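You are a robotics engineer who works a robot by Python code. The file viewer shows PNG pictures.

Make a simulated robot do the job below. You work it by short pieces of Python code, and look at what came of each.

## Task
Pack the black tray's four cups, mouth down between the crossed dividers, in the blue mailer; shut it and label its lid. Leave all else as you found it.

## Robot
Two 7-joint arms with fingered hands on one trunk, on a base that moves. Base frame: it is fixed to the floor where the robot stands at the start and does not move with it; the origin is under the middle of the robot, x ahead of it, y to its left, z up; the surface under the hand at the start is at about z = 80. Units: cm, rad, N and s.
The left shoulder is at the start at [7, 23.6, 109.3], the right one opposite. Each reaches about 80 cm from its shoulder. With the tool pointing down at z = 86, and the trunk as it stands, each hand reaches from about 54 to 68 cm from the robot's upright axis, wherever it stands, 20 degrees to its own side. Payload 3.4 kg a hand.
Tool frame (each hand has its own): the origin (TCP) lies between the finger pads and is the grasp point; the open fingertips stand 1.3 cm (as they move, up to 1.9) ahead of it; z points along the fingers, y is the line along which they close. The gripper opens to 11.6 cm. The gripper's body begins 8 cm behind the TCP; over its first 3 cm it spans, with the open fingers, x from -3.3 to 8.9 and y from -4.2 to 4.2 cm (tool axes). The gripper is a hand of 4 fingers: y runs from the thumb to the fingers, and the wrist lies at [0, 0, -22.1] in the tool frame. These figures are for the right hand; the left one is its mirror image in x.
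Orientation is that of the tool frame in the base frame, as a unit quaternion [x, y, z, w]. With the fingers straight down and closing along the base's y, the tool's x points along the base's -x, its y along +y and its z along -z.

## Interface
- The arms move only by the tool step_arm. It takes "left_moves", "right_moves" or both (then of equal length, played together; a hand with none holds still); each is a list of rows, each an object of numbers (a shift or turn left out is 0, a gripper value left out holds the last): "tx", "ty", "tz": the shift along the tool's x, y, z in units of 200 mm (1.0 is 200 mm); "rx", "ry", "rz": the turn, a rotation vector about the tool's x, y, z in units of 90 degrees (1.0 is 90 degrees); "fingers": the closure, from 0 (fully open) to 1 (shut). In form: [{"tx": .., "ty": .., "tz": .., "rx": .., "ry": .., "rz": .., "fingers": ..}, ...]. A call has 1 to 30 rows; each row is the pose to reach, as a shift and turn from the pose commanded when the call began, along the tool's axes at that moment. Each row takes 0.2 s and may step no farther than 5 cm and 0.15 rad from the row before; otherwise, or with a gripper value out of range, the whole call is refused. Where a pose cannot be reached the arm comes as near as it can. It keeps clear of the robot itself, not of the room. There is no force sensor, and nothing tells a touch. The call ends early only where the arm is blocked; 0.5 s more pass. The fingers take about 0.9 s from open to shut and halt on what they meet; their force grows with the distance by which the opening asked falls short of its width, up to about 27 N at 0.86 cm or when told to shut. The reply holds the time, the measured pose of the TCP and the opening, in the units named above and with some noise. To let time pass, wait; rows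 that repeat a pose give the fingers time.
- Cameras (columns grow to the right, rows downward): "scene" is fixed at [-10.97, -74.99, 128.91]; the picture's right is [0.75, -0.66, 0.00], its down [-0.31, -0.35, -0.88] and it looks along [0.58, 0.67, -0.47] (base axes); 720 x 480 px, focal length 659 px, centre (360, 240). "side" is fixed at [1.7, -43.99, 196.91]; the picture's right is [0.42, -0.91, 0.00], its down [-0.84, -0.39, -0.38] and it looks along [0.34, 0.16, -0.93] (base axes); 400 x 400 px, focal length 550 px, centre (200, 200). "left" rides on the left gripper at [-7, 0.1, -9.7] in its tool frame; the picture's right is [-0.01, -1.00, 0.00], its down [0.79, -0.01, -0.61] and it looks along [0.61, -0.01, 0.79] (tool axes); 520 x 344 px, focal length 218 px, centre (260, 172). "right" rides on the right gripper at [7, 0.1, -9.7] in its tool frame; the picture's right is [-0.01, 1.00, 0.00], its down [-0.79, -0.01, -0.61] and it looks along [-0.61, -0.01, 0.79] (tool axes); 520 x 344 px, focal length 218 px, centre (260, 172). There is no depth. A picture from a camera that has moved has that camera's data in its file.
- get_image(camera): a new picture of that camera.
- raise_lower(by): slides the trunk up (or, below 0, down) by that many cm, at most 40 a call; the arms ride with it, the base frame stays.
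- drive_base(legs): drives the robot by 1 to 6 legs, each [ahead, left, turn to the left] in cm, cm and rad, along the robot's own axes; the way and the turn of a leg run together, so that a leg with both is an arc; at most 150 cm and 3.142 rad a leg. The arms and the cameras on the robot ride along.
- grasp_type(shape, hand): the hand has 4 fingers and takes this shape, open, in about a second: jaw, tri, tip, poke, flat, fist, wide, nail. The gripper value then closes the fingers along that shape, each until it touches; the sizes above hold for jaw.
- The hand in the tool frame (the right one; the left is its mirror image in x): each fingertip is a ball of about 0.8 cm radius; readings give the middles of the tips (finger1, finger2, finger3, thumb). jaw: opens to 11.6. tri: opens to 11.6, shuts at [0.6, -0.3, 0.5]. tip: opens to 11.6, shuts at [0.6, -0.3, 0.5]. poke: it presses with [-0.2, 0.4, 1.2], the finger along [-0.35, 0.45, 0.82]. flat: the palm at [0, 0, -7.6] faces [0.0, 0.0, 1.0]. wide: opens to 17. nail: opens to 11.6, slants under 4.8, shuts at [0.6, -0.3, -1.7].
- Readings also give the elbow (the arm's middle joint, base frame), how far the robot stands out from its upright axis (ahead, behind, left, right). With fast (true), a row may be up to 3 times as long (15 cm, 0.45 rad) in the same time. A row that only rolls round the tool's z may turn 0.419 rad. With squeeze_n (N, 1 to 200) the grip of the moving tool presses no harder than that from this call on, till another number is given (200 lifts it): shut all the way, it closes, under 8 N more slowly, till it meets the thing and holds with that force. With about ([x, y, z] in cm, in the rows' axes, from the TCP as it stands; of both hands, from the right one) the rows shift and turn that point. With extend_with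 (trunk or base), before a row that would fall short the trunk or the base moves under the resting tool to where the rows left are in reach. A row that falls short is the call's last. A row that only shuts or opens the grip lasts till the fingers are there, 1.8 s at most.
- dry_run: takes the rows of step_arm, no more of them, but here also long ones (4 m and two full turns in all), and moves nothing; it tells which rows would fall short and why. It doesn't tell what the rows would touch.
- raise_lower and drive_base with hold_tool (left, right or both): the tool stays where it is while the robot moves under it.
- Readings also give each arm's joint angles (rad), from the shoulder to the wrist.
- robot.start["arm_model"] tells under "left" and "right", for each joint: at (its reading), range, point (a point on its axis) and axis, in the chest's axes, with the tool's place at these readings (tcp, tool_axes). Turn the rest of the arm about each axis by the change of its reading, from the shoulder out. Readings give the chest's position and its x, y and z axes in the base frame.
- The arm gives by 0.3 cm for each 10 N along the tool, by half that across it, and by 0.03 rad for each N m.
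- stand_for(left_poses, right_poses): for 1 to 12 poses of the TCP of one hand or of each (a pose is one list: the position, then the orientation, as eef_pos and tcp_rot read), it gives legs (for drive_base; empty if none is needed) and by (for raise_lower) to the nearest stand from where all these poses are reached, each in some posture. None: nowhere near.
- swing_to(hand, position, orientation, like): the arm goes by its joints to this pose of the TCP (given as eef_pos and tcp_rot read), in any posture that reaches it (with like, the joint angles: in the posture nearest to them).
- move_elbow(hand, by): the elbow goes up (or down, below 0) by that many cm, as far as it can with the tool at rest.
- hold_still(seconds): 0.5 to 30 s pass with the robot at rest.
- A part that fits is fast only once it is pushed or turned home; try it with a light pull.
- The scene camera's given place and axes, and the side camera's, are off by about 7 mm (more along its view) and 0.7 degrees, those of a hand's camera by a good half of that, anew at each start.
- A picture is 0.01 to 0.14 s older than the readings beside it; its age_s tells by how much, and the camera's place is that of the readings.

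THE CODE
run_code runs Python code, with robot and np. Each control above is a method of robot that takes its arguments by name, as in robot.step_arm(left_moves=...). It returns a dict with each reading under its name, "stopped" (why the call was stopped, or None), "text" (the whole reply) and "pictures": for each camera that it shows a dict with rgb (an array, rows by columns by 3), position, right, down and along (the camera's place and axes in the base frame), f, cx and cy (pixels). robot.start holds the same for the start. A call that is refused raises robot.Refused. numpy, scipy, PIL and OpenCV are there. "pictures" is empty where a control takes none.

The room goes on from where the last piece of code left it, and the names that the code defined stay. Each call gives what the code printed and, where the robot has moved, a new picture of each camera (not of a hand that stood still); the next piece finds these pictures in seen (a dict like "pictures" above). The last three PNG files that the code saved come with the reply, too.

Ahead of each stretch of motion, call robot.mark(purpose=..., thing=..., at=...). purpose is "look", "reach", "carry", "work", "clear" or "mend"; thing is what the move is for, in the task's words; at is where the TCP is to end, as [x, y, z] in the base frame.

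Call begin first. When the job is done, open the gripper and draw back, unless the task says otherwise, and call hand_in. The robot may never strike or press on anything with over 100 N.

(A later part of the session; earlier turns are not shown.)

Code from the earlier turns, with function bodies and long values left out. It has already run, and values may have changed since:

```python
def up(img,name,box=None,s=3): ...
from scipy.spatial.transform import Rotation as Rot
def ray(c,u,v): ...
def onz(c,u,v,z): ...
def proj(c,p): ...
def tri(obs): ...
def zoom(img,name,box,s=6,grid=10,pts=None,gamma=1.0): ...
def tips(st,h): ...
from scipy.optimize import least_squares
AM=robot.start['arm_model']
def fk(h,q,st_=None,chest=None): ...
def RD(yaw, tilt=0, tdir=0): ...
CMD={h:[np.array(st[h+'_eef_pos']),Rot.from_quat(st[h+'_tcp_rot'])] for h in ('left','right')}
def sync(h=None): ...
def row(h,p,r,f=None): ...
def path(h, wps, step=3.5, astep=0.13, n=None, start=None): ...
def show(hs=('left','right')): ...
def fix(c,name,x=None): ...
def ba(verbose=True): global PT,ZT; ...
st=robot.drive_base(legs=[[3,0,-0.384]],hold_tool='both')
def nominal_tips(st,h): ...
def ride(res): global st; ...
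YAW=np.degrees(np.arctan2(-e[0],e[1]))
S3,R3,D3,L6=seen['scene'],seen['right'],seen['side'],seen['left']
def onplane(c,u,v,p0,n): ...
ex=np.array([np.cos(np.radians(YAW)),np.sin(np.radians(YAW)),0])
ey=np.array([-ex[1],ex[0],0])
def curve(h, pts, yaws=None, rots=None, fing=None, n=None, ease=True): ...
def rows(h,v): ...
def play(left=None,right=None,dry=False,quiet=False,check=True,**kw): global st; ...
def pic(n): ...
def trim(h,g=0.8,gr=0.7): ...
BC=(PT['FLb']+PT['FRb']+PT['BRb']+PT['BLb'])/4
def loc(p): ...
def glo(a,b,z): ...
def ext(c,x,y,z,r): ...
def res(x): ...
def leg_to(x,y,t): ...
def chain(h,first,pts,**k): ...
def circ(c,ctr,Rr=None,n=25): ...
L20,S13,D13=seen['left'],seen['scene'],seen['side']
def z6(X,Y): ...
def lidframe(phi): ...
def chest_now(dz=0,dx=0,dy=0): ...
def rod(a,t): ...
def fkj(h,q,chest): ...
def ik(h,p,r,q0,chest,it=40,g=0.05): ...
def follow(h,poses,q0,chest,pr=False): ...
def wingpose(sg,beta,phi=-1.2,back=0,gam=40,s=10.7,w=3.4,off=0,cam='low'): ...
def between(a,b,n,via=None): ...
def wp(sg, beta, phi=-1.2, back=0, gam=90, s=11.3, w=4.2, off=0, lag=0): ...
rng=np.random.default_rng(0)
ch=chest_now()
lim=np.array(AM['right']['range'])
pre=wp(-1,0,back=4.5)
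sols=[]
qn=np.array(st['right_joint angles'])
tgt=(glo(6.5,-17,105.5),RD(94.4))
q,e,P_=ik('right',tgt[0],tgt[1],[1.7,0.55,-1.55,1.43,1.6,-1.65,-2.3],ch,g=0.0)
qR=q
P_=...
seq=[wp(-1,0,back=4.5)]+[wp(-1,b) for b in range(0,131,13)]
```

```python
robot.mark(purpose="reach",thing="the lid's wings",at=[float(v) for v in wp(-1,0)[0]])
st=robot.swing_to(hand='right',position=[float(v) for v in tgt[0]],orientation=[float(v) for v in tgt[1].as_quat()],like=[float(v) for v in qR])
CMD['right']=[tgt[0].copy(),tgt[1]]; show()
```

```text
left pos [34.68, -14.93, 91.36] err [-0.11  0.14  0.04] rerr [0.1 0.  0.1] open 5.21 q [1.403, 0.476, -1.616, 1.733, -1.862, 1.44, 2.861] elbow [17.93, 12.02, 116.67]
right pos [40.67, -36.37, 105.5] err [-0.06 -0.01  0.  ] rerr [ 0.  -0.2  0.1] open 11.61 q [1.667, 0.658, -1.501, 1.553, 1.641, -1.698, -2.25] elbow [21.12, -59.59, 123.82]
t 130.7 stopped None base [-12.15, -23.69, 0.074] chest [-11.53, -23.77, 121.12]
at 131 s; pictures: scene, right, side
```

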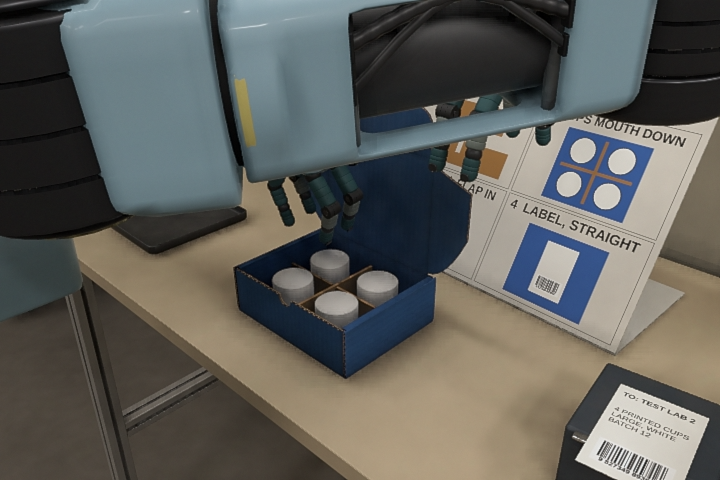

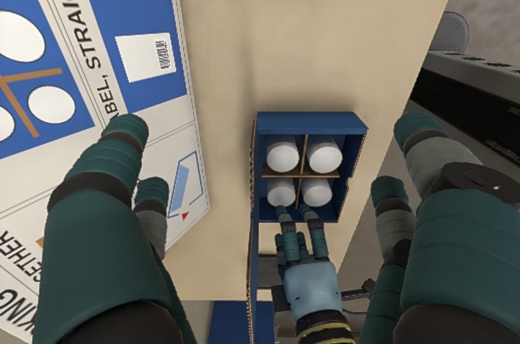

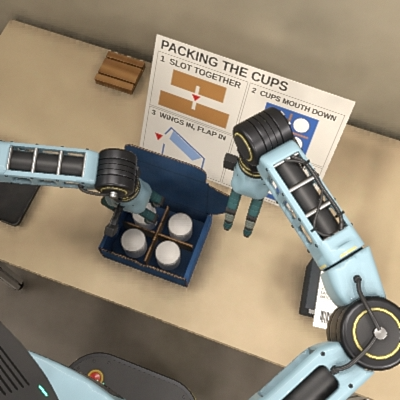

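```python
R11=seen['right']
trim('left',0.7,0.4)
preL=wp(1,0,back=3.6); preR=wp(-1,0,back=3.6)
plL=curve('left',[glo(0.2,11.5,98.5),glo(3.5,15,102.8),preL[0]],rots=[(0,RD(140)),(1,RD(100)),(2,preL[1])],fing=[(1,0.7)])
plR=curve('right',[glo(7.6,-15.4,103.8),preR[0]],rots=[(1,preR[1])],fing=[(0,0.7)],n=len(plL))
r=play(left=plL,right=plR)
```

```text
left pos [39.82, -4.5, 101.81] err [ 0.14 -0.    0.01] rerr [-0.  -0.3  0.1] open 3.45 q [1.578, 0.613, -1.497, 1.48, -1.562, 1.655, 0.876] elbow [16.36, 15.68, 122.02]
right pos [41.99, -34.2, 101.8] err [-0.01 -0.1   0.  ] rerr [-0.   0.   0.1] open 3.41 q [1.597, 0.559, -1.525, 1.442, 1.6, -1.646, -2.267] elbow [22.19, -57.2, 122.48]
t 134.8 stopped None base [-12.15, -23.69, 0.074] chest [-11.5, -23.63, 121.49]
at 135 s; pictures: scene, right, left, side
```

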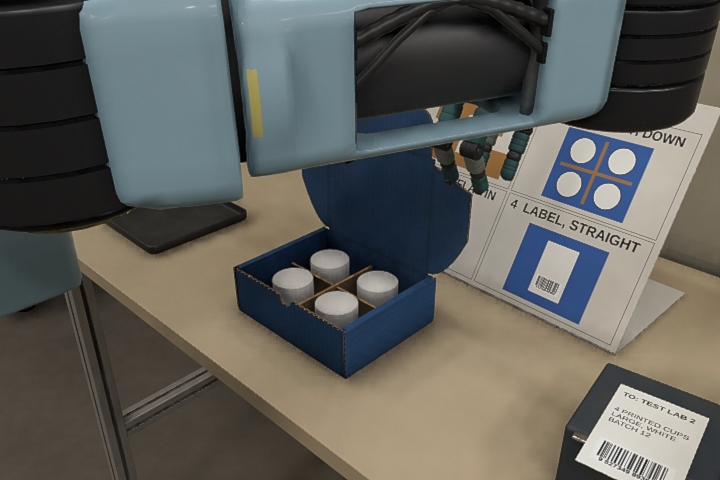

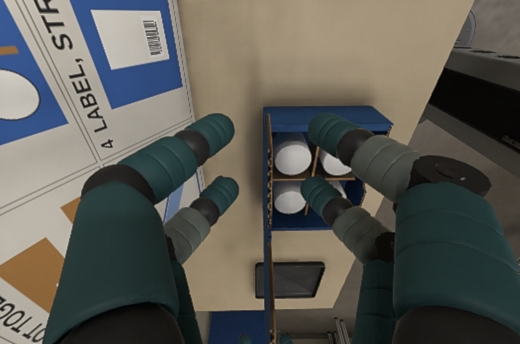

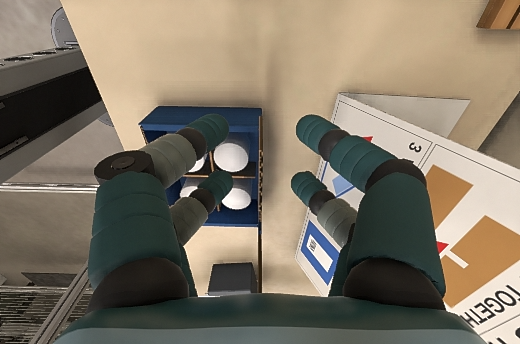

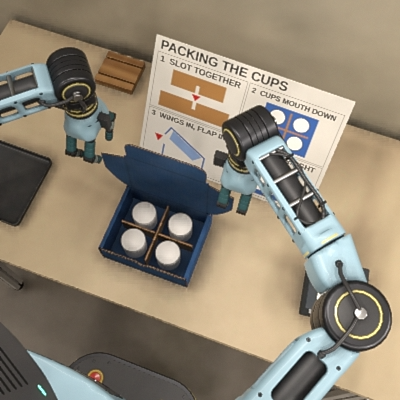

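```python
gL=wp(1,0); gR=wp(-1,0)
r=play(left=path('left',[(gL[0]-0.05*ex,gL[1],0.8,1.3)]),right=path('right',[(gR[0],gR[1],0.8,1.3)]),quiet=True)
r=play(left=path('left',[(None,None,1.0,1,1)]),right=path('right',[(None,None,1.0,1,1)]),squeeze_n=18)
print(st['left_fingertips'],st['right_fingertips'])
robot.mark(purpose="work",thing="fold the lid's wings in",at=[float(v) for v in wp(1,95)[0]])
bs=[3,9,16,23,30,37,44,50]
r=play(left=[wp(1,b)+(1.0,) for b in bs],right=[wp(-1,b)+(1.0,) for b in bs])
print(st['left_fingertips'],st['right_fingertips'])
```

```text
left pos [39.6, -4.42, 98.09] err [ 0.05  0.08 -0.11] rerr [-0.  -0.1 -0. ] open 0.01 q [1.517, 0.616, -1.525, 1.491, -1.604, 1.59, 0.881] elbow [16.34, 15.49, 120.48]
right pos [41.87, -34.08, 98.12] err [-0.06  0.03 -0.08] rerr [-0.2  0.   0.1] open 0.0 q [1.532, 0.562, -1.546, 1.452, 1.553, -1.585, -2.262] elbow [22.01, -57.35, 120.41]
t 137.9 stopped None base [-12.15, -23.69, 0.074] chest [-11.48, -23.63, 121.49]
[[-1.92, 0.48, 0.4], [1.88, 0.63, 0.39], [1.95, -0.71, 0.46], [-1.81, -0.47, 0.44]] [[1.91, 0.64, 0.4], [-1.88, 0.66, 0.43], [-1.87, -0.68, 0.5], [1.96, -0.27, 0.43]]
left pos [34.98, -6.9, 98.31] err [-0.14  0.14  0.01] rerr [ 0.1 -0.2  0.5] open 0.01 q [1.518, 0.668, -1.532, 1.714, -1.599, 1.59, 1.932] elbow [15.64, 16.65, 120.28]
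right pos [37.18, -32.34, 98.28] err [ 0.08 -0.04 -0.02] rerr [-0.3  0.  -0.4] open 0.0 q [1.52, 0.614, -1.532, 1.674, 1.543, -1.595, -1.211] elbow [21.79, -58.59, 120.18]
t 140.2 stopped None base [-12.15, -23.69, 0.074] chest [-11.49, -23.64, 121.49]
[[-1.92, 0.48, 0.4], [1.83, 0.56, 0.34], [1.87, -0.8, 0.38], [-1.81, -0.47, 0.44]] [[1.91, 0.64, 0.4], [-1.93, 0.49, 0.37], [-1.87, -0.68, 0.5], [1.96, -0.27, 0.43]]
at 140 s; pictures: scene, right, left, side
```

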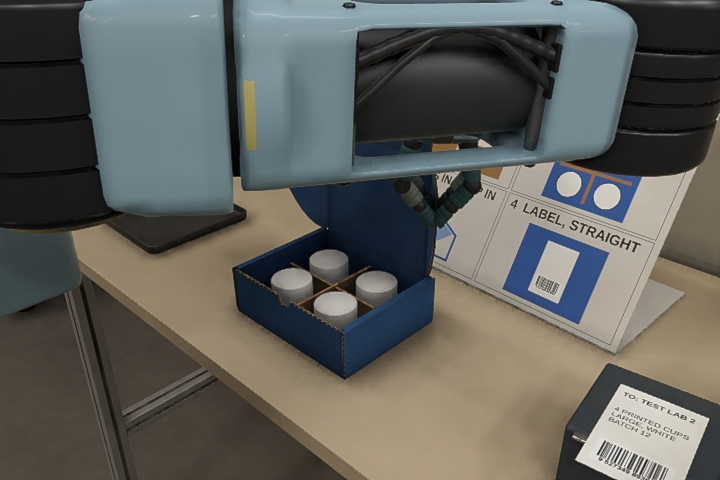

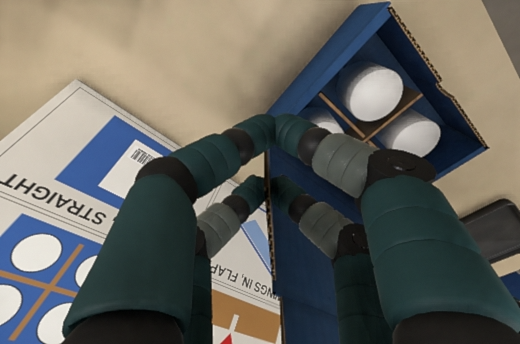

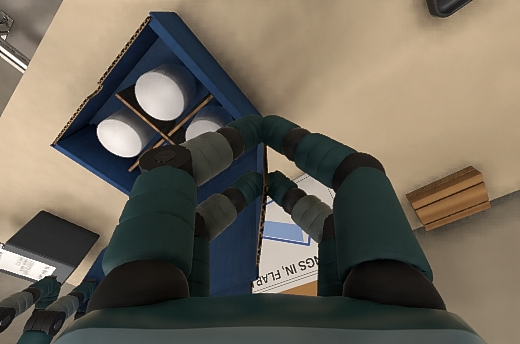

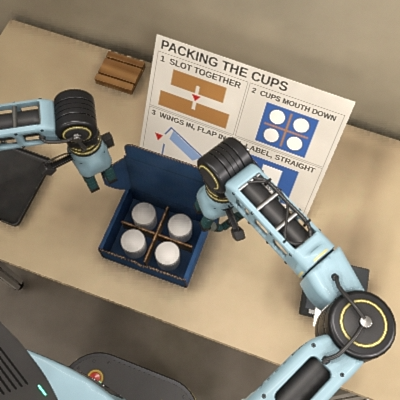

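```python
bs=[54,61,68,75,82,89,95,99]
r=play(left=[wp(1,b)+(1.0,) for b in bs],right=[wp(-1,b)+(1.0,) for b in bs])
print(st['left_fingertips'],st['right_fingertips'])
```

```text
left pos [34.13, -11.96, 98.29] err [-0.02  0.04 -0.03] rerr [ 0.   0.2 -0. ] open 0.01 q [1.511, 0.539, -1.515, 1.698, -1.602, 1.609, 2.892] elbow [17.62, 13.73, 120.03]
right pos [35.46, -27.51, 98.39] err [0.09 0.04 0.07] rerr [ 0. -0.  0.] open 0.0 q [1.524, 0.489, -1.529, 1.658, 1.546, -1.599, -0.253] elbow [23.1, -55.21, 119.93]
t 142.4 stopped None base [-12.15, -23.69, 0.074] chest [-11.45, -23.64, 121.26]
[[-1.92, 0.48, 0.4], [1.83, 0.56, 0.34], [1.91, -0.64, 0.38], [-1.81, -0.47, 0.44]] [[1.91, 0.64, 0.4], [-1.94, 0.61, 0.35], [-1.87, -0.68, 0.5], [1.96, -0.27, 0.43]]
at 142 s; pictures: scene, right, left, side
```

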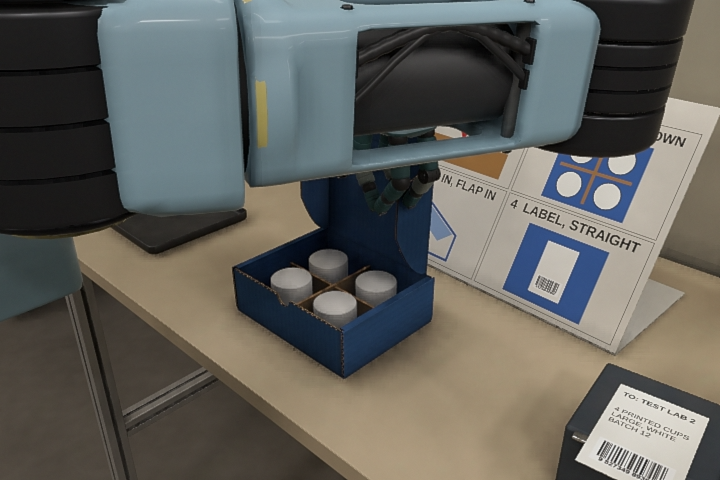

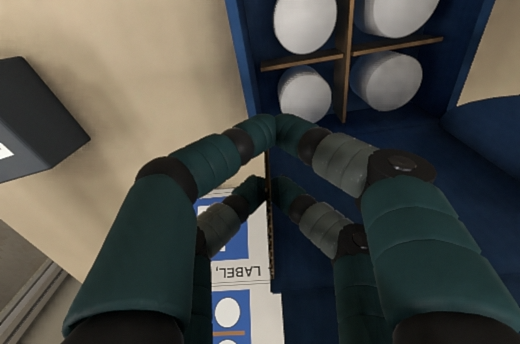

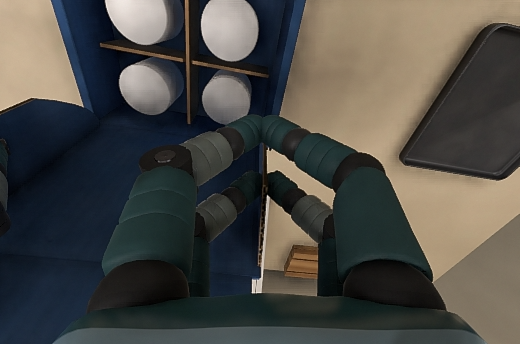

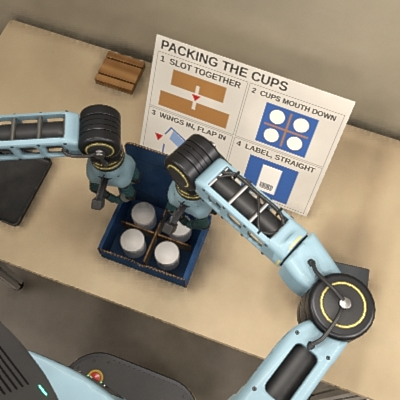

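```python
p,r_=wp(1,99)
r=play(left=path('left',[(p+1.5*ey,r_,0.66,1,4)]))
print(st['left_fingertips'])
Lw=pic('left'); Rw=pic('right'); Sw=pic('scene')
zoom(Lw,'a.png',(150,40,400,300),s=4,gamma=0.6)
zoom(Sw,'b.png',(225,160,450,390),s=5,gamma=0.6)
```

```text
left pos [34.0, -10.52, 98.51] err [-0.03 -0.01  0.19] rerr [-0.  -0.1 -0.3] open 4.12 q [1.508, 0.585, -1.513, 1.723, -1.602, 1.609, 2.868] elbow [16.81, 14.5, 119.74]
t 143.9 stopped None base [-12.15, -23.69, 0.074] chest [-11.47, -23.65, 121.26]
[[-1.9, 2.77, 0.53], [1.86, 2.73, 0.5], [1.93, -3.07, 0.49], [-1.87, -2.78, 0.49]]
at 144 s; pictures: scene, left, side, a.png, b.png
```

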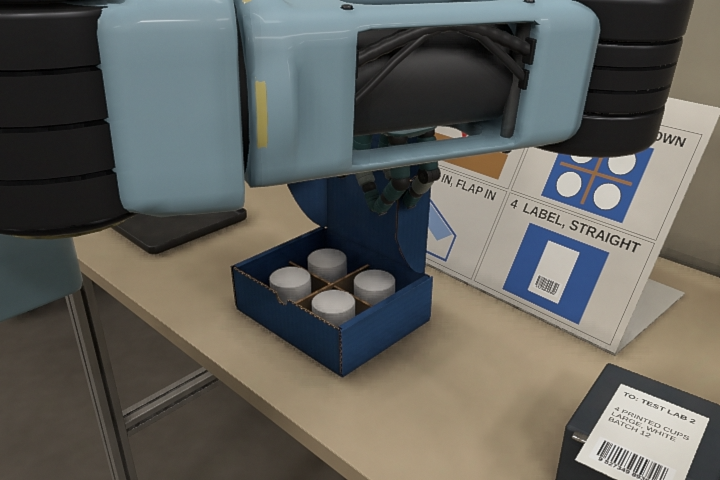

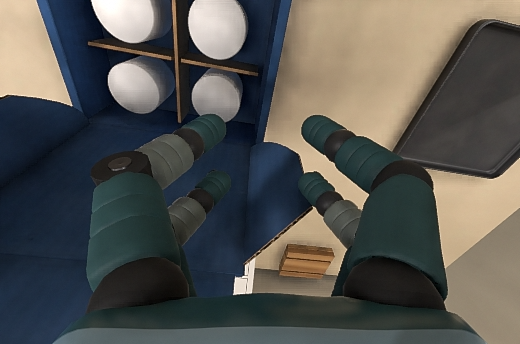

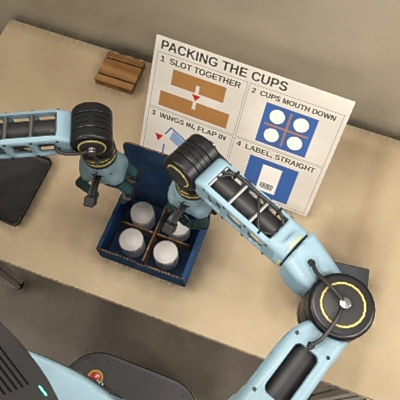

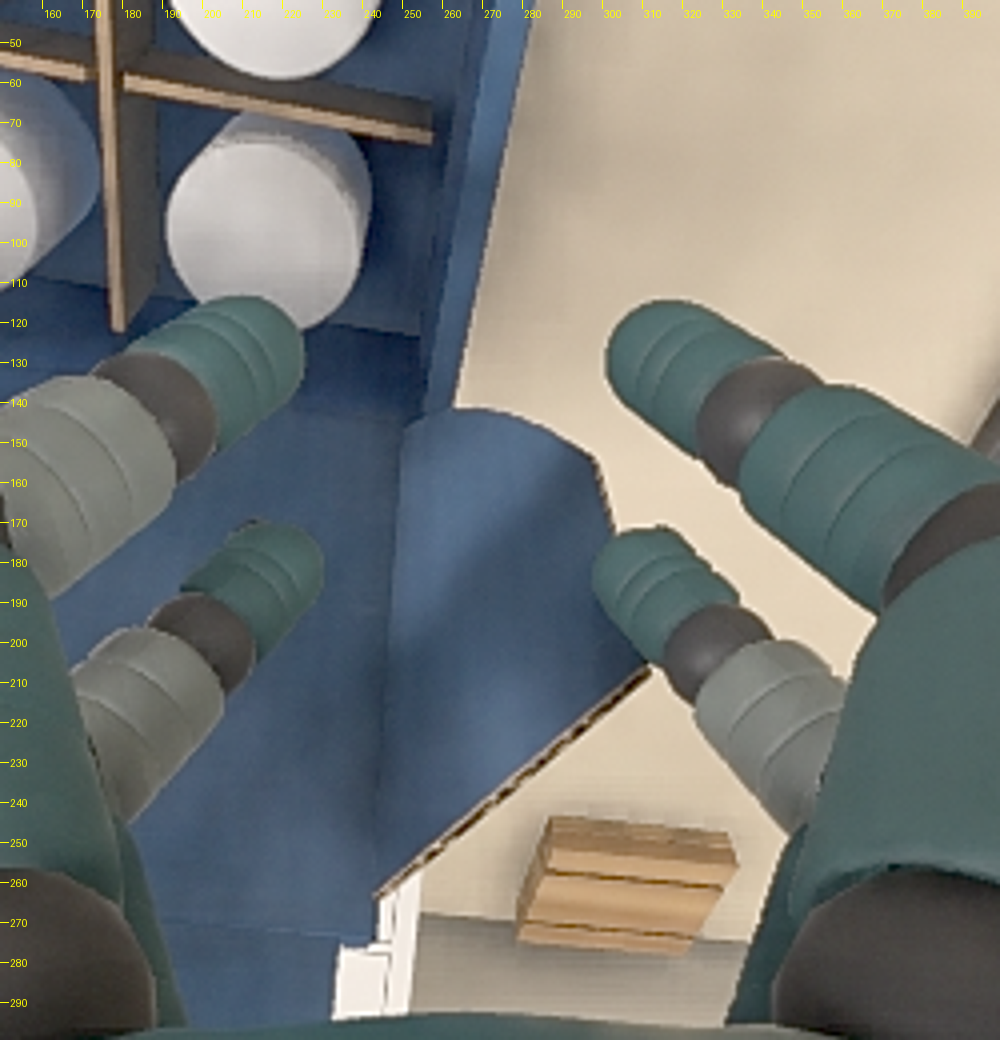

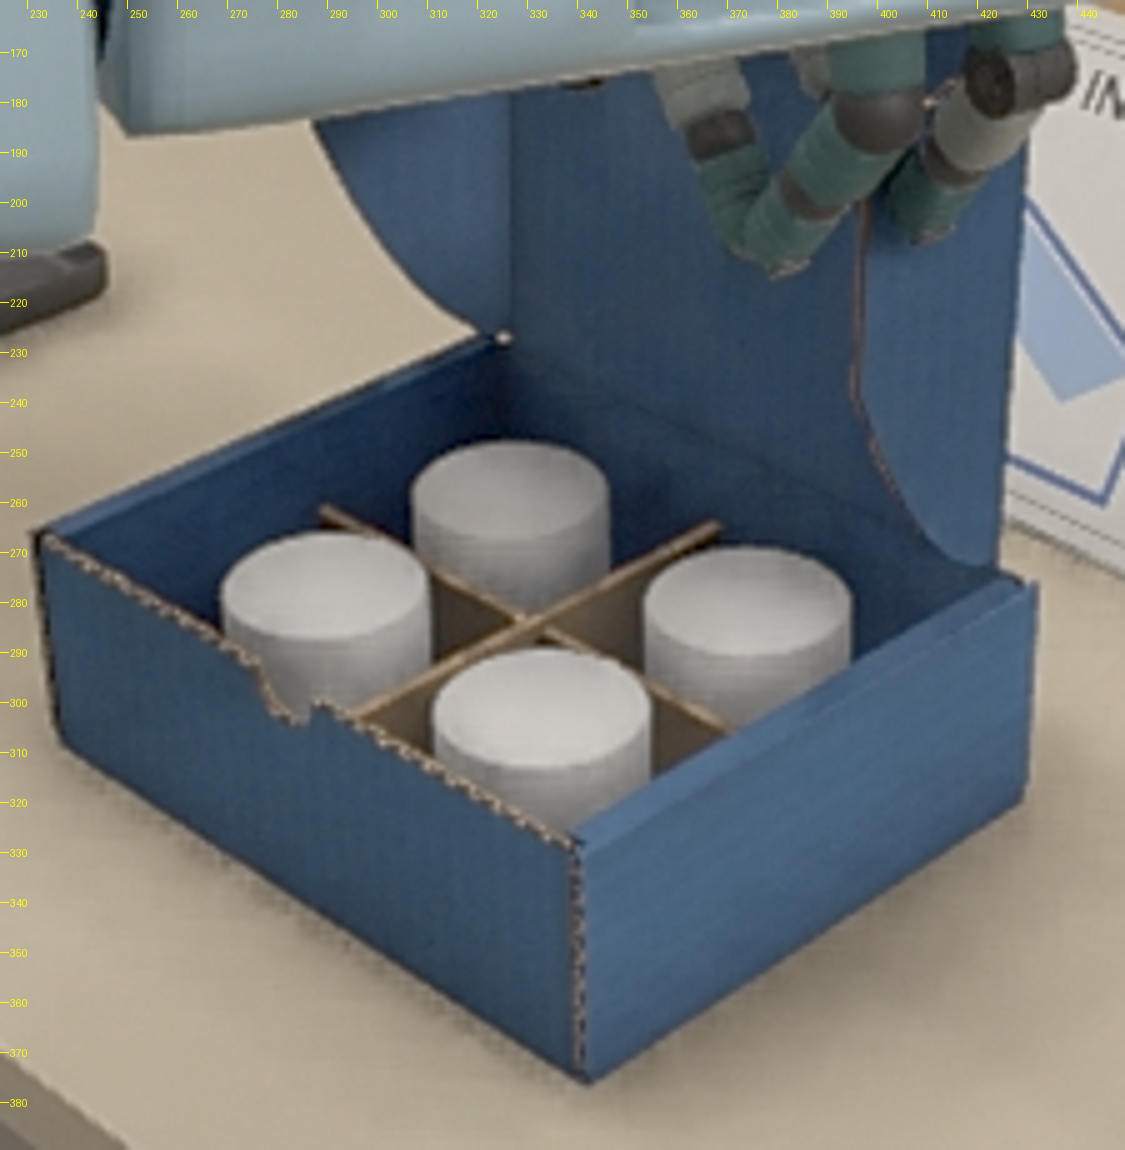

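```python
cL=fix(Lw,'left'); cS=fix(Sw,'scene')
print('B',loc(onz(cL,312.5,208,98.8)),'A',loc(onz(cL,298.5,154.5,93.05)),'root top',loc(onz(cL,243.5,263.5,100.75)),'root bot',loc(onz(cL,250.5,145,86.9)))
print('tips',[loc(p) for p in tips(st,'left')])
print('tipsR',[loc(p) for p in tips(st,'right')])
def z5(X,Y): return (225+X/5,160+Y/5)
print('FRb',loc(onz(cS,*z5(588,1085),80.13)),'FLt',loc(onz(cS,*z5(30,532),86.43)),'BRb',loc(onz(cS,*z5(1027,795),80.19)),'BRt',loc(onz(cS,*z5(1040,583),86.5)))
zoom(Rw,'a.png',(200,0,520,300),s=4,gamma=0.55)
zoom(seen['side'],'b.png',(80,130,240,300),s=7,gamma=0.7)
```

```text
B [ 4.2  12.97 98.8 ] A [ 3.81 12.81 93.05] root top [  7.86   9.16 100.75] root bot [ 6.98  9.01 86.9 ]
tips [array([ 0.34,  6.26, 98.01]), array([ 4.05,  6.87, 97.97]), array([ 3.24, 12.61, 97.99]), array([-0.47, 11.75, 98.06])]
tipsR [array([ 0.11, -6.83, 98.05]), array([ 3.83, -7.5 , 97.9 ]), array([ 3.63, -8.72, 97.87]), array([-8.000e-02, -7.720e+00,  9.802e+01])]
FRb [-7.86 -9.43 80.13] FLt [-7.89 10.43 86.43] BRb [ 7.62 -9.55 80.19] BRt [ 7.63 -9.59 86.5 ]
at 144 s; pictures: a.png, b.png
```

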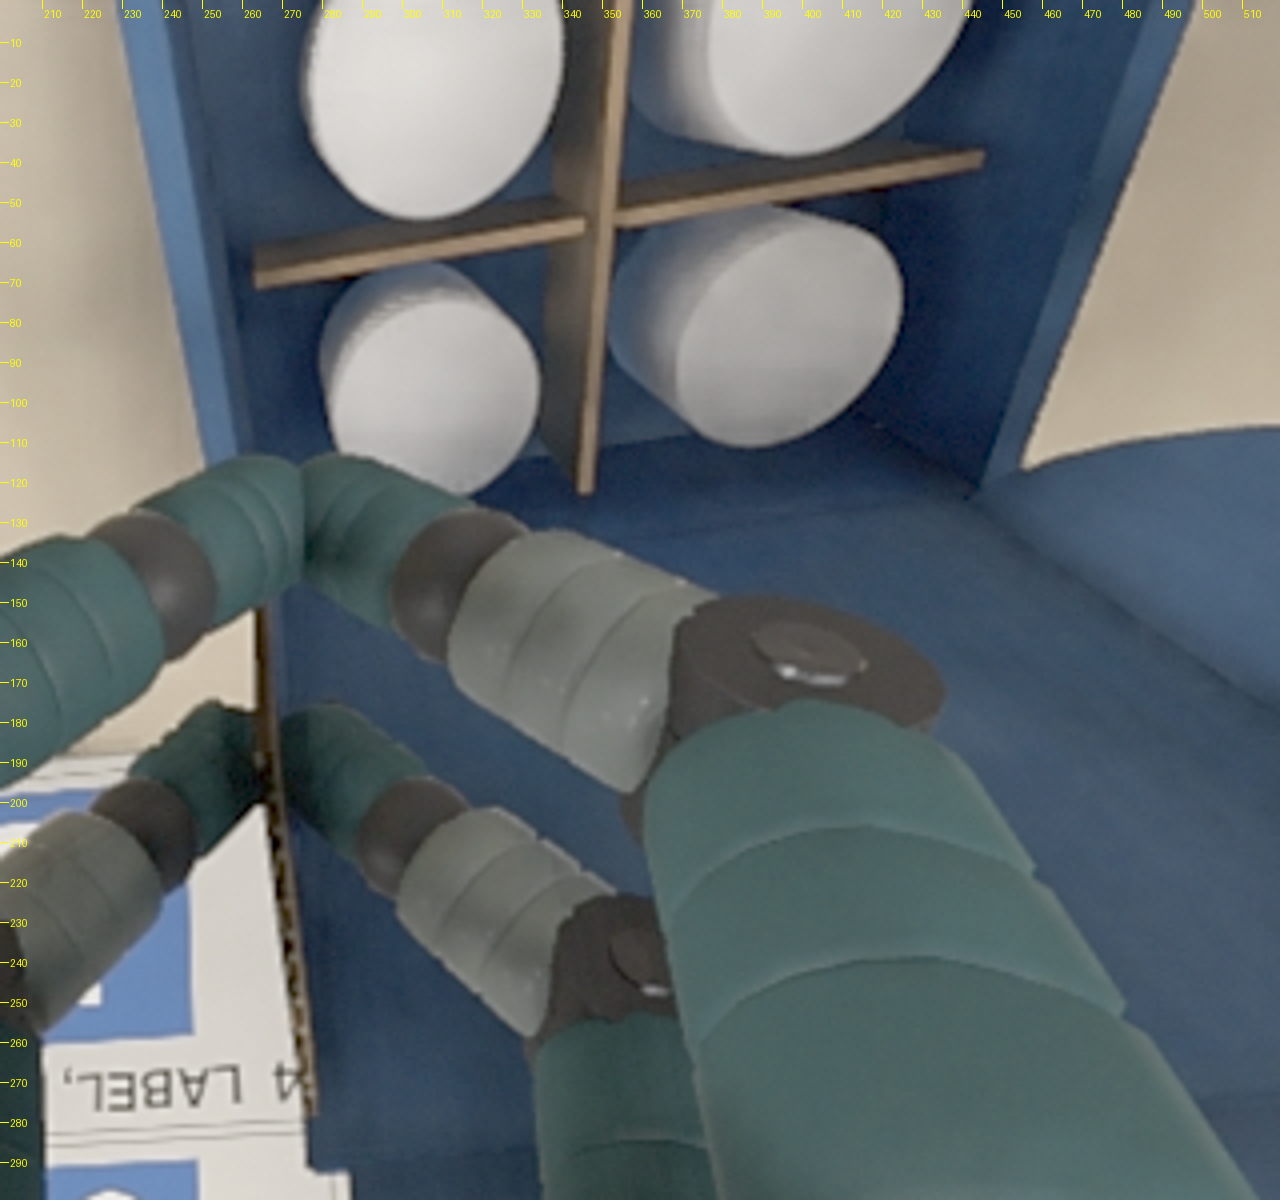

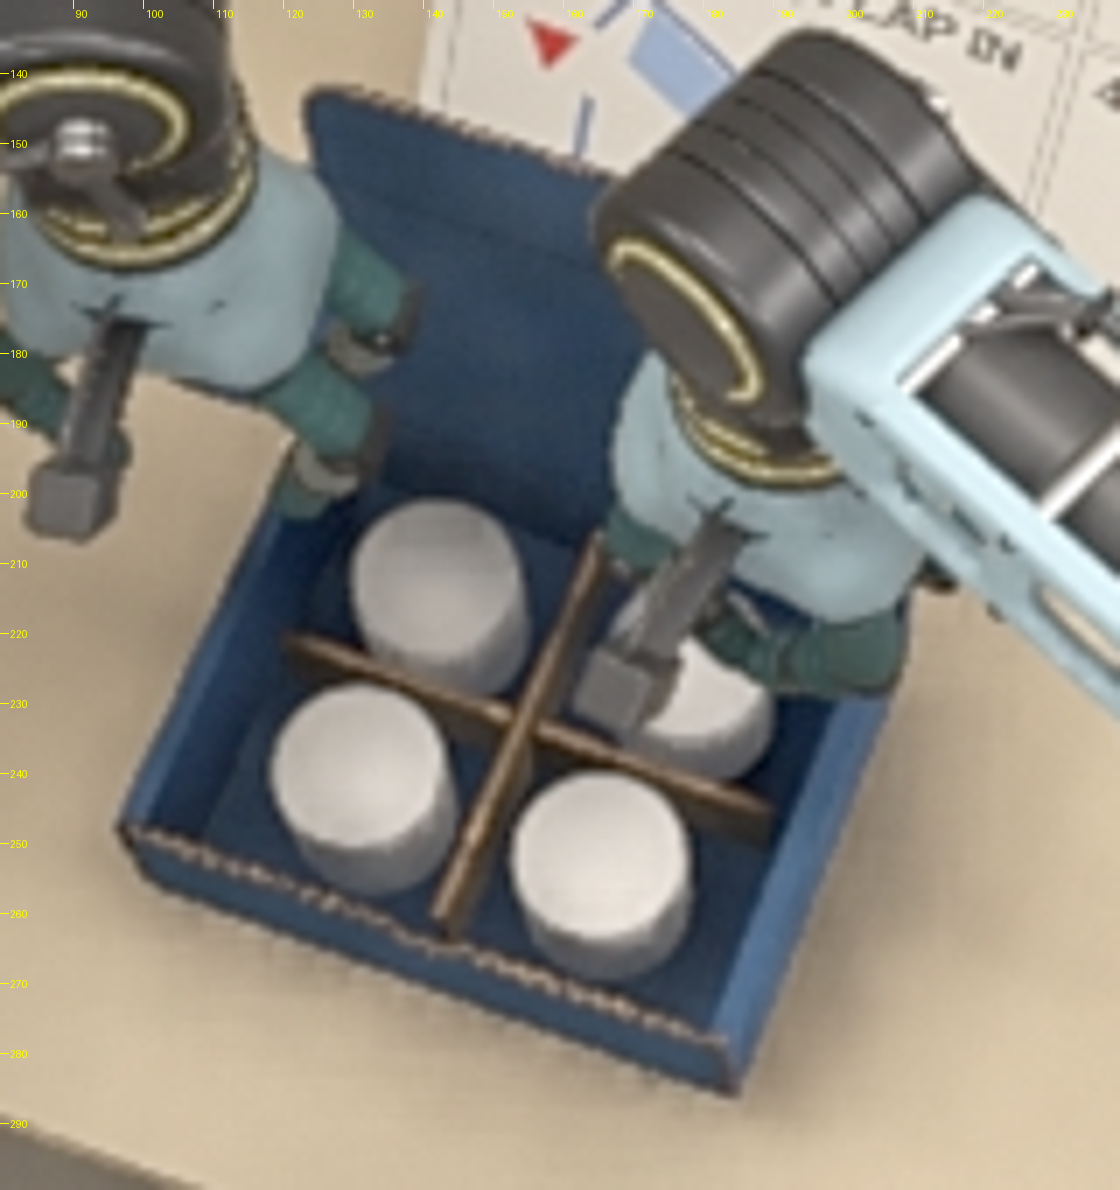

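```python
BC0=BC.copy(); BC=BC0-0.05*ex+0.42*ey
def tiltR(yaw,out=0,away=0,sg=1):
    # wrist leaned toward +y*sg by out, and toward the robot by away
    return Rot.from_rotvec(-ex*sg*np.radians(out))*Rot.from_rotvec(-ey*np.radians(away))*RD(yaw)
def wingpt(sg,beta,phi=-1.2,s=11.0,w=4.2,off=-0.95):
    H,sh,n=lidframe(phi); b=np.radians(beta)
    wh=sg*ey*np.cos(b)+n*np.sin(b); wn=-sg*ey*np.sin(b)+n*np.cos(b)
    return H+sg*8.75*ey+s*sh+w*wh+off*wn
def attip(pt,Rr,tip): return np.array(pt)-Rr.apply(tip)
f=0.72; y0=(1-f)*5.8+0.8; tipL=[1.9,-y0,0.45]
Rp=tiltR(172,22,15); print(Rp.as_matrix().T.round(2))
R1=Rot.from_rotvec(0.5*(Rp*CMD['left'][1].inv()).as_rotvec())*CMD['left'][1]
way=[(attip(glo(3.2,14.5,97.8),R1,[1.9,-2.8,0.45]),R1,0.66),(attip(glo(5.4,14.3,97.6),Rp,tipL),Rp,f)]
pl=path('left',way,step=1.2)
pl+=[(attip(wingpt(1,b),Rp,tipL),Rp,f) for b in (42,54,66,78,90,102,114,125,135,143,147,147,147,147)]
print(len(pl)); play(left=pl,dry=True)
```

```text
[[ 0.95 -0.03  0.32]
 [-0.14 -0.94  0.31]
 [ 0.29 -0.34 -0.9 ]]
20
every row is in reach
left fingertips at the last pose, as now bent (base frame): [[32.8, -18.0, 97.9], [36.4, -18.2, 99.2], [37.1, -12.7, 97.4], [33.5, -12.8, 96.2]]
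at 144 s; pictures: scene, side
```

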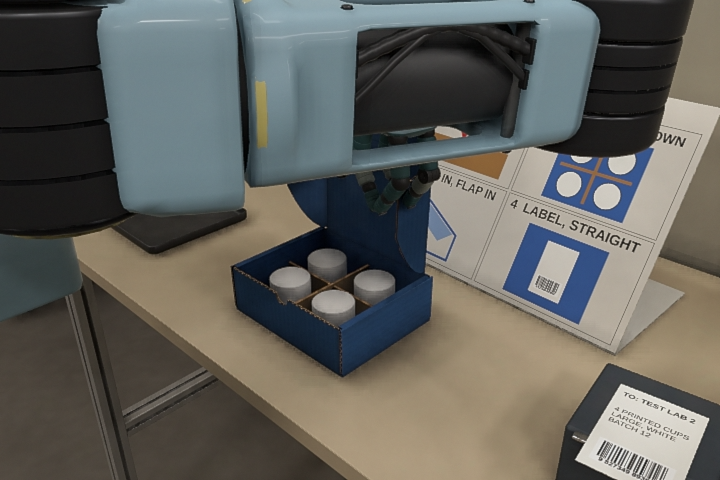

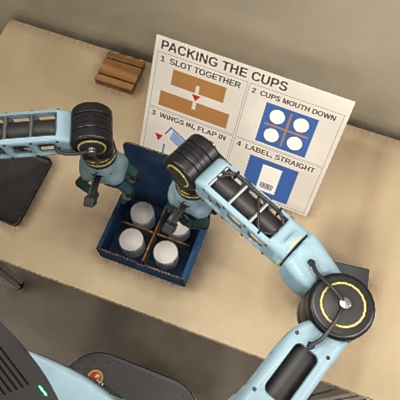

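```python
robot.mark(purpose="work",thing="crease the left wing",at=[float(v) for v in pl[-1][0]])
r=play(left=pl)
print([loc(p) for p in tips(st,'left')])
Lw=pic('left'); Rw=pic('right')
zoom(Lw,'a.png',(120,0,440,300),s=3.5,gamma=0.55)
zoom(Rw,'b.png',(200,0,520,300),s=3.5,gamma=0.55)
```

```text
left pos [34.86, -15.3, 98.17] err [-0.02  0.17  0.04] rerr [0.  0.2 0.1] open 3.22 q [1.358, 0.773, -1.456, 2.012, -1.861, 1.164, 2.667] elbow [13.41, 18.66, 117.87]
t 148.1 stopped None base [-12.15, -23.69, 0.074] chest [-11.4, -23.73, 121.81]
[array([ 0.19,  1.8 , 97.87]), array([ 3.8 ,  1.46, 99.14]), array([ 4.79,  5.86, 97.55]), array([ 1.17,  6.32, 96.36])]
at 148 s; pictures: scene, left, side, a.png, b.png
```

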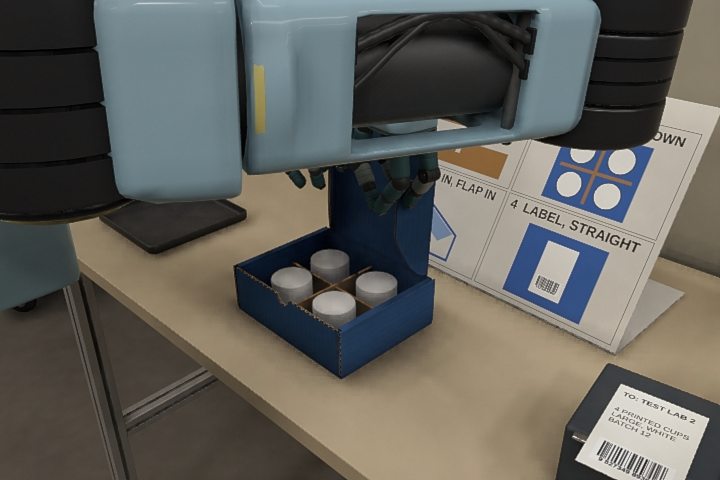

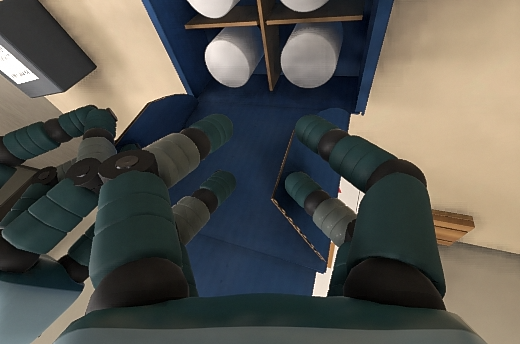

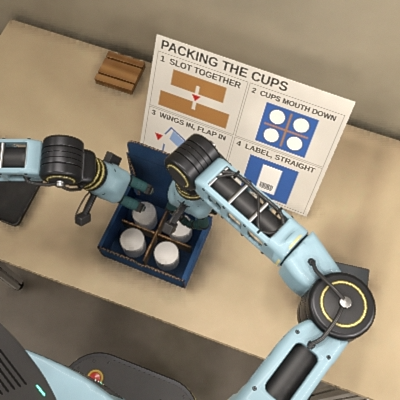

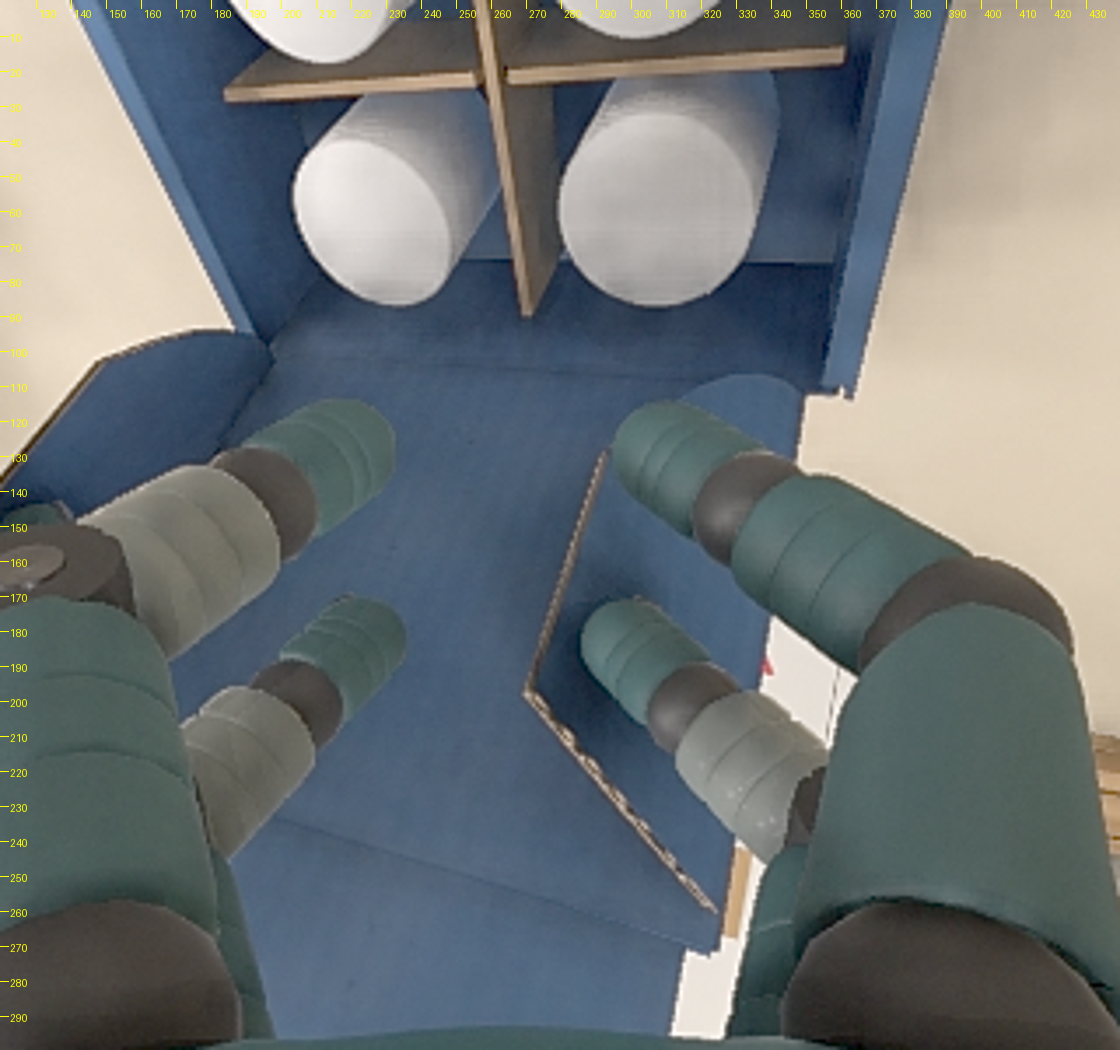

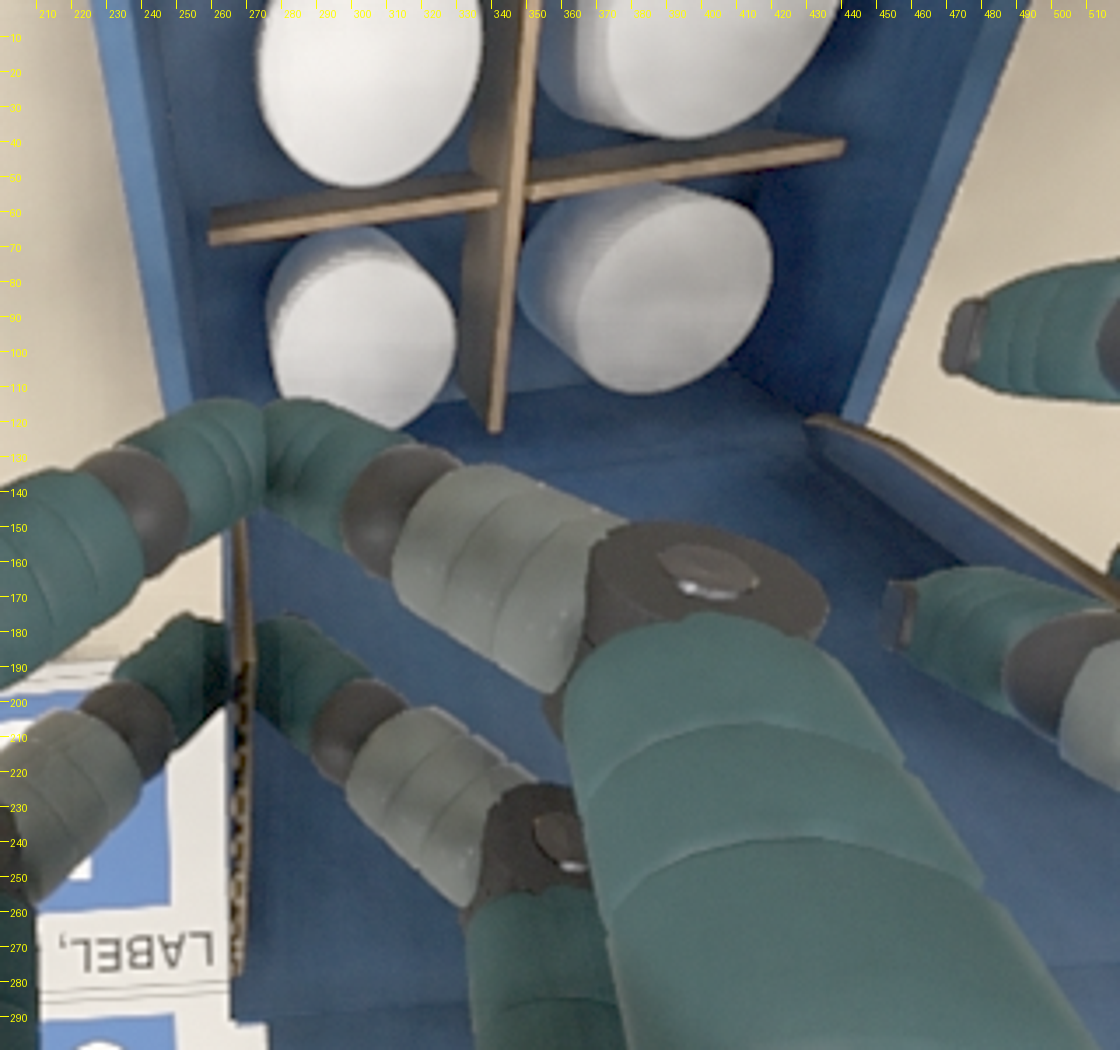

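```python
from scipy.ndimage import map_coordinates, gaussian_filter
ex0,ey0,YAW0=ex.copy(),ey.copy(),YAW
EDG=[((-7.75,-9,80.13),(-7.75,9,80.13)),((-7,-9.95,80.13),(7,-9.95,80.13)),((-7.8,10,81),(-7.8,10,86)),((-7,10,86.5),(0,10,86.5)),((7.7,-10,81),(7.7,-10,86))]
def frame(x):
    a=np.radians(YAW0+x[2]); e1=np.array([np.cos(a),np.sin(a),0]); e2=np.array([-e1[1],e1[0],0]); return BC0+x[0]*ex0+x[1]*ey0,e1,e2
def edge_offsets(c,x,rng_=5):
    o,e1,e2=frame(x); im=c['rgb'].astype(float); b=(im[...,2]-im[...,0]*0.9)/(im.sum(2)+30)+0.0; b=gaussian_filter(b,0.6); out=[]
    g=gaussian_filter(im[...,0],0.5)
    ctr=proj(c,o+[0,0,3])
    for a,bb in EDG:
        for s in np.linspace(0,1,9):
            q=np.array(a)*(1-s)+np.array(bb)*s; q2=q+(np.array(bb)-a)*0.01
            P_=lambda q:proj(c,np.r_[(o+q[0]*e1+q[1]*e2)[:2],q[2]])
            u=P_(q); t=P_(q2)-u; t/=np.linalg.norm(t); n=np.array([t[1],-t[0]]); n*=np.sign(n@(u-ctr))
            d=np.arange(-rng_,rng_+.01,0.25); pr=map_coordinates(g,[u[1]+d*n[1]-.5,u[0]+d*n[0]-.5],order=1); gr=np.maximum(np.gradient(pr),0)
            k=gr.argmax(); w=gr[max(0,k-4):k+5]; dd=(d[max(0,k-4):k+5]*w).sum()/(w.sum()+1e-9)
            out.append((q,u+dd*n,n))
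    return out
cS0=fix(S3,'scene'); REF=[(u-proj(cS0,np.r_[(BC0+q[0]*ex0+q[1]*ey0)[:2],q[2]]))@n for q,u,n in edge_offsets(cS0,[0,0,0],3)]
BX=np.array([-0.05,0.42,0.])
def boxfit(Sx,use=(0,1,2,3,4),setit=True):
    global BC,ex,ey,YAW,BX
    c=fix(Sx,'scene'); x=BX.copy()
    for rg in (7,3,2):
        E=edge_offsets(c,x,rg)
        def res(x):
            o,e1,e2=frame(x); return [((u-proj(c,np.r_[(o+q[0]*e1+q[1]*e2)[:2],q[2]]))@n-rf) for i,((q,u,n),rf) in enumerate(zip(E,REF)) if i//9 in use]
        o=least_squares(res,x,loss='cauchy',f_scale=0.5); x=o.x
    print('box shift',x.round(2),'median res',np.median(np.abs(o.fun)).round(2))
    if setit: BX=x; BC,ex,ey=frame(x); YAW=YAW0+x[2]
    return x
boxfit(S13,setit=False); boxfit(Sw,setit=False); boxfit(seen['scene'])
cL=fix(Lw,'left')
def wingang(c,sg,uvB,phi=-1.2):
    best=min(((np.linalg.norm(proj(c,wingpt(sg,b,p,12.3,5.35,0))-uvB),b,p) for b in np.arange(0,180,0.5) for p in np.atleast_1d(phi)))
    return np.round(best,1)
print('root top',loc(onz(cL,324.8,260.5,100.75)),'B',loc(onz(cL,270.5,197.5,98.8)),wingang(cL,1,(270.5,197.5),np.arange(-8,8,0.5)))
```

```text
box shift [ 0.02 -0.02 -0.01] median res 0.09
box shift [-0.06  0.41 -0.05] median res 0.1
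box shift [-0.06  0.04 -1.79] median res 0.13
root top [  8.27   8.58 100.75] B [ 4.83  4.66 98.8 ] [  0.5 138.5  -2.5]
at 148 s; pictures: none, as the robot has not moved
```

```python
pl=[(attip(wingpt(1,b,-2.5),Rp,tipL),Rp,f) for b in (147,152,152,152)]
r=play(left=pl,quiet=True); Lw1=pic('left')
pl=[(attip(wingpt(1,b,-2),Rp,tipL),Rp,f) for b in (140,122,104,86,72,62)]
r=play(left=pl)
Lw=pic('left'); boxfit(pic('scene'))
zoom(Lw1,'a.png',(200,80,400,300),s=4,gamma=0.55)
zoom(Lw,'b.png',(140,60,400,300),s=4,gamma=0.55)
print([loc(p) for p in tips(st,'left')])
```

```text
left pos [34.74, -10.16, 98.28] err [-0.06  0.01  0.11] rerr [ 0.   0.2 -0. ] open 3.25 q [1.332, 0.939, -1.421, 2.047, -1.789, 1.141, 2.524] elbow [9.91, 21.75, 117.88]
t 151.2 stopped None base [-12.15, -23.69, 0.074] chest [-11.42, -23.72, 121.81]
box shift [ 0.95  1.16 -7.74] median res 0.11
[array([-1.37,  6.08, 97.98]), array([ 2.26,  6.22, 99.25]), array([ 2.66, 10.71, 97.66]), array([-0.99, 10.68, 96.47])]
at 151 s; pictures: scene, left, side, a.png, b.png
```

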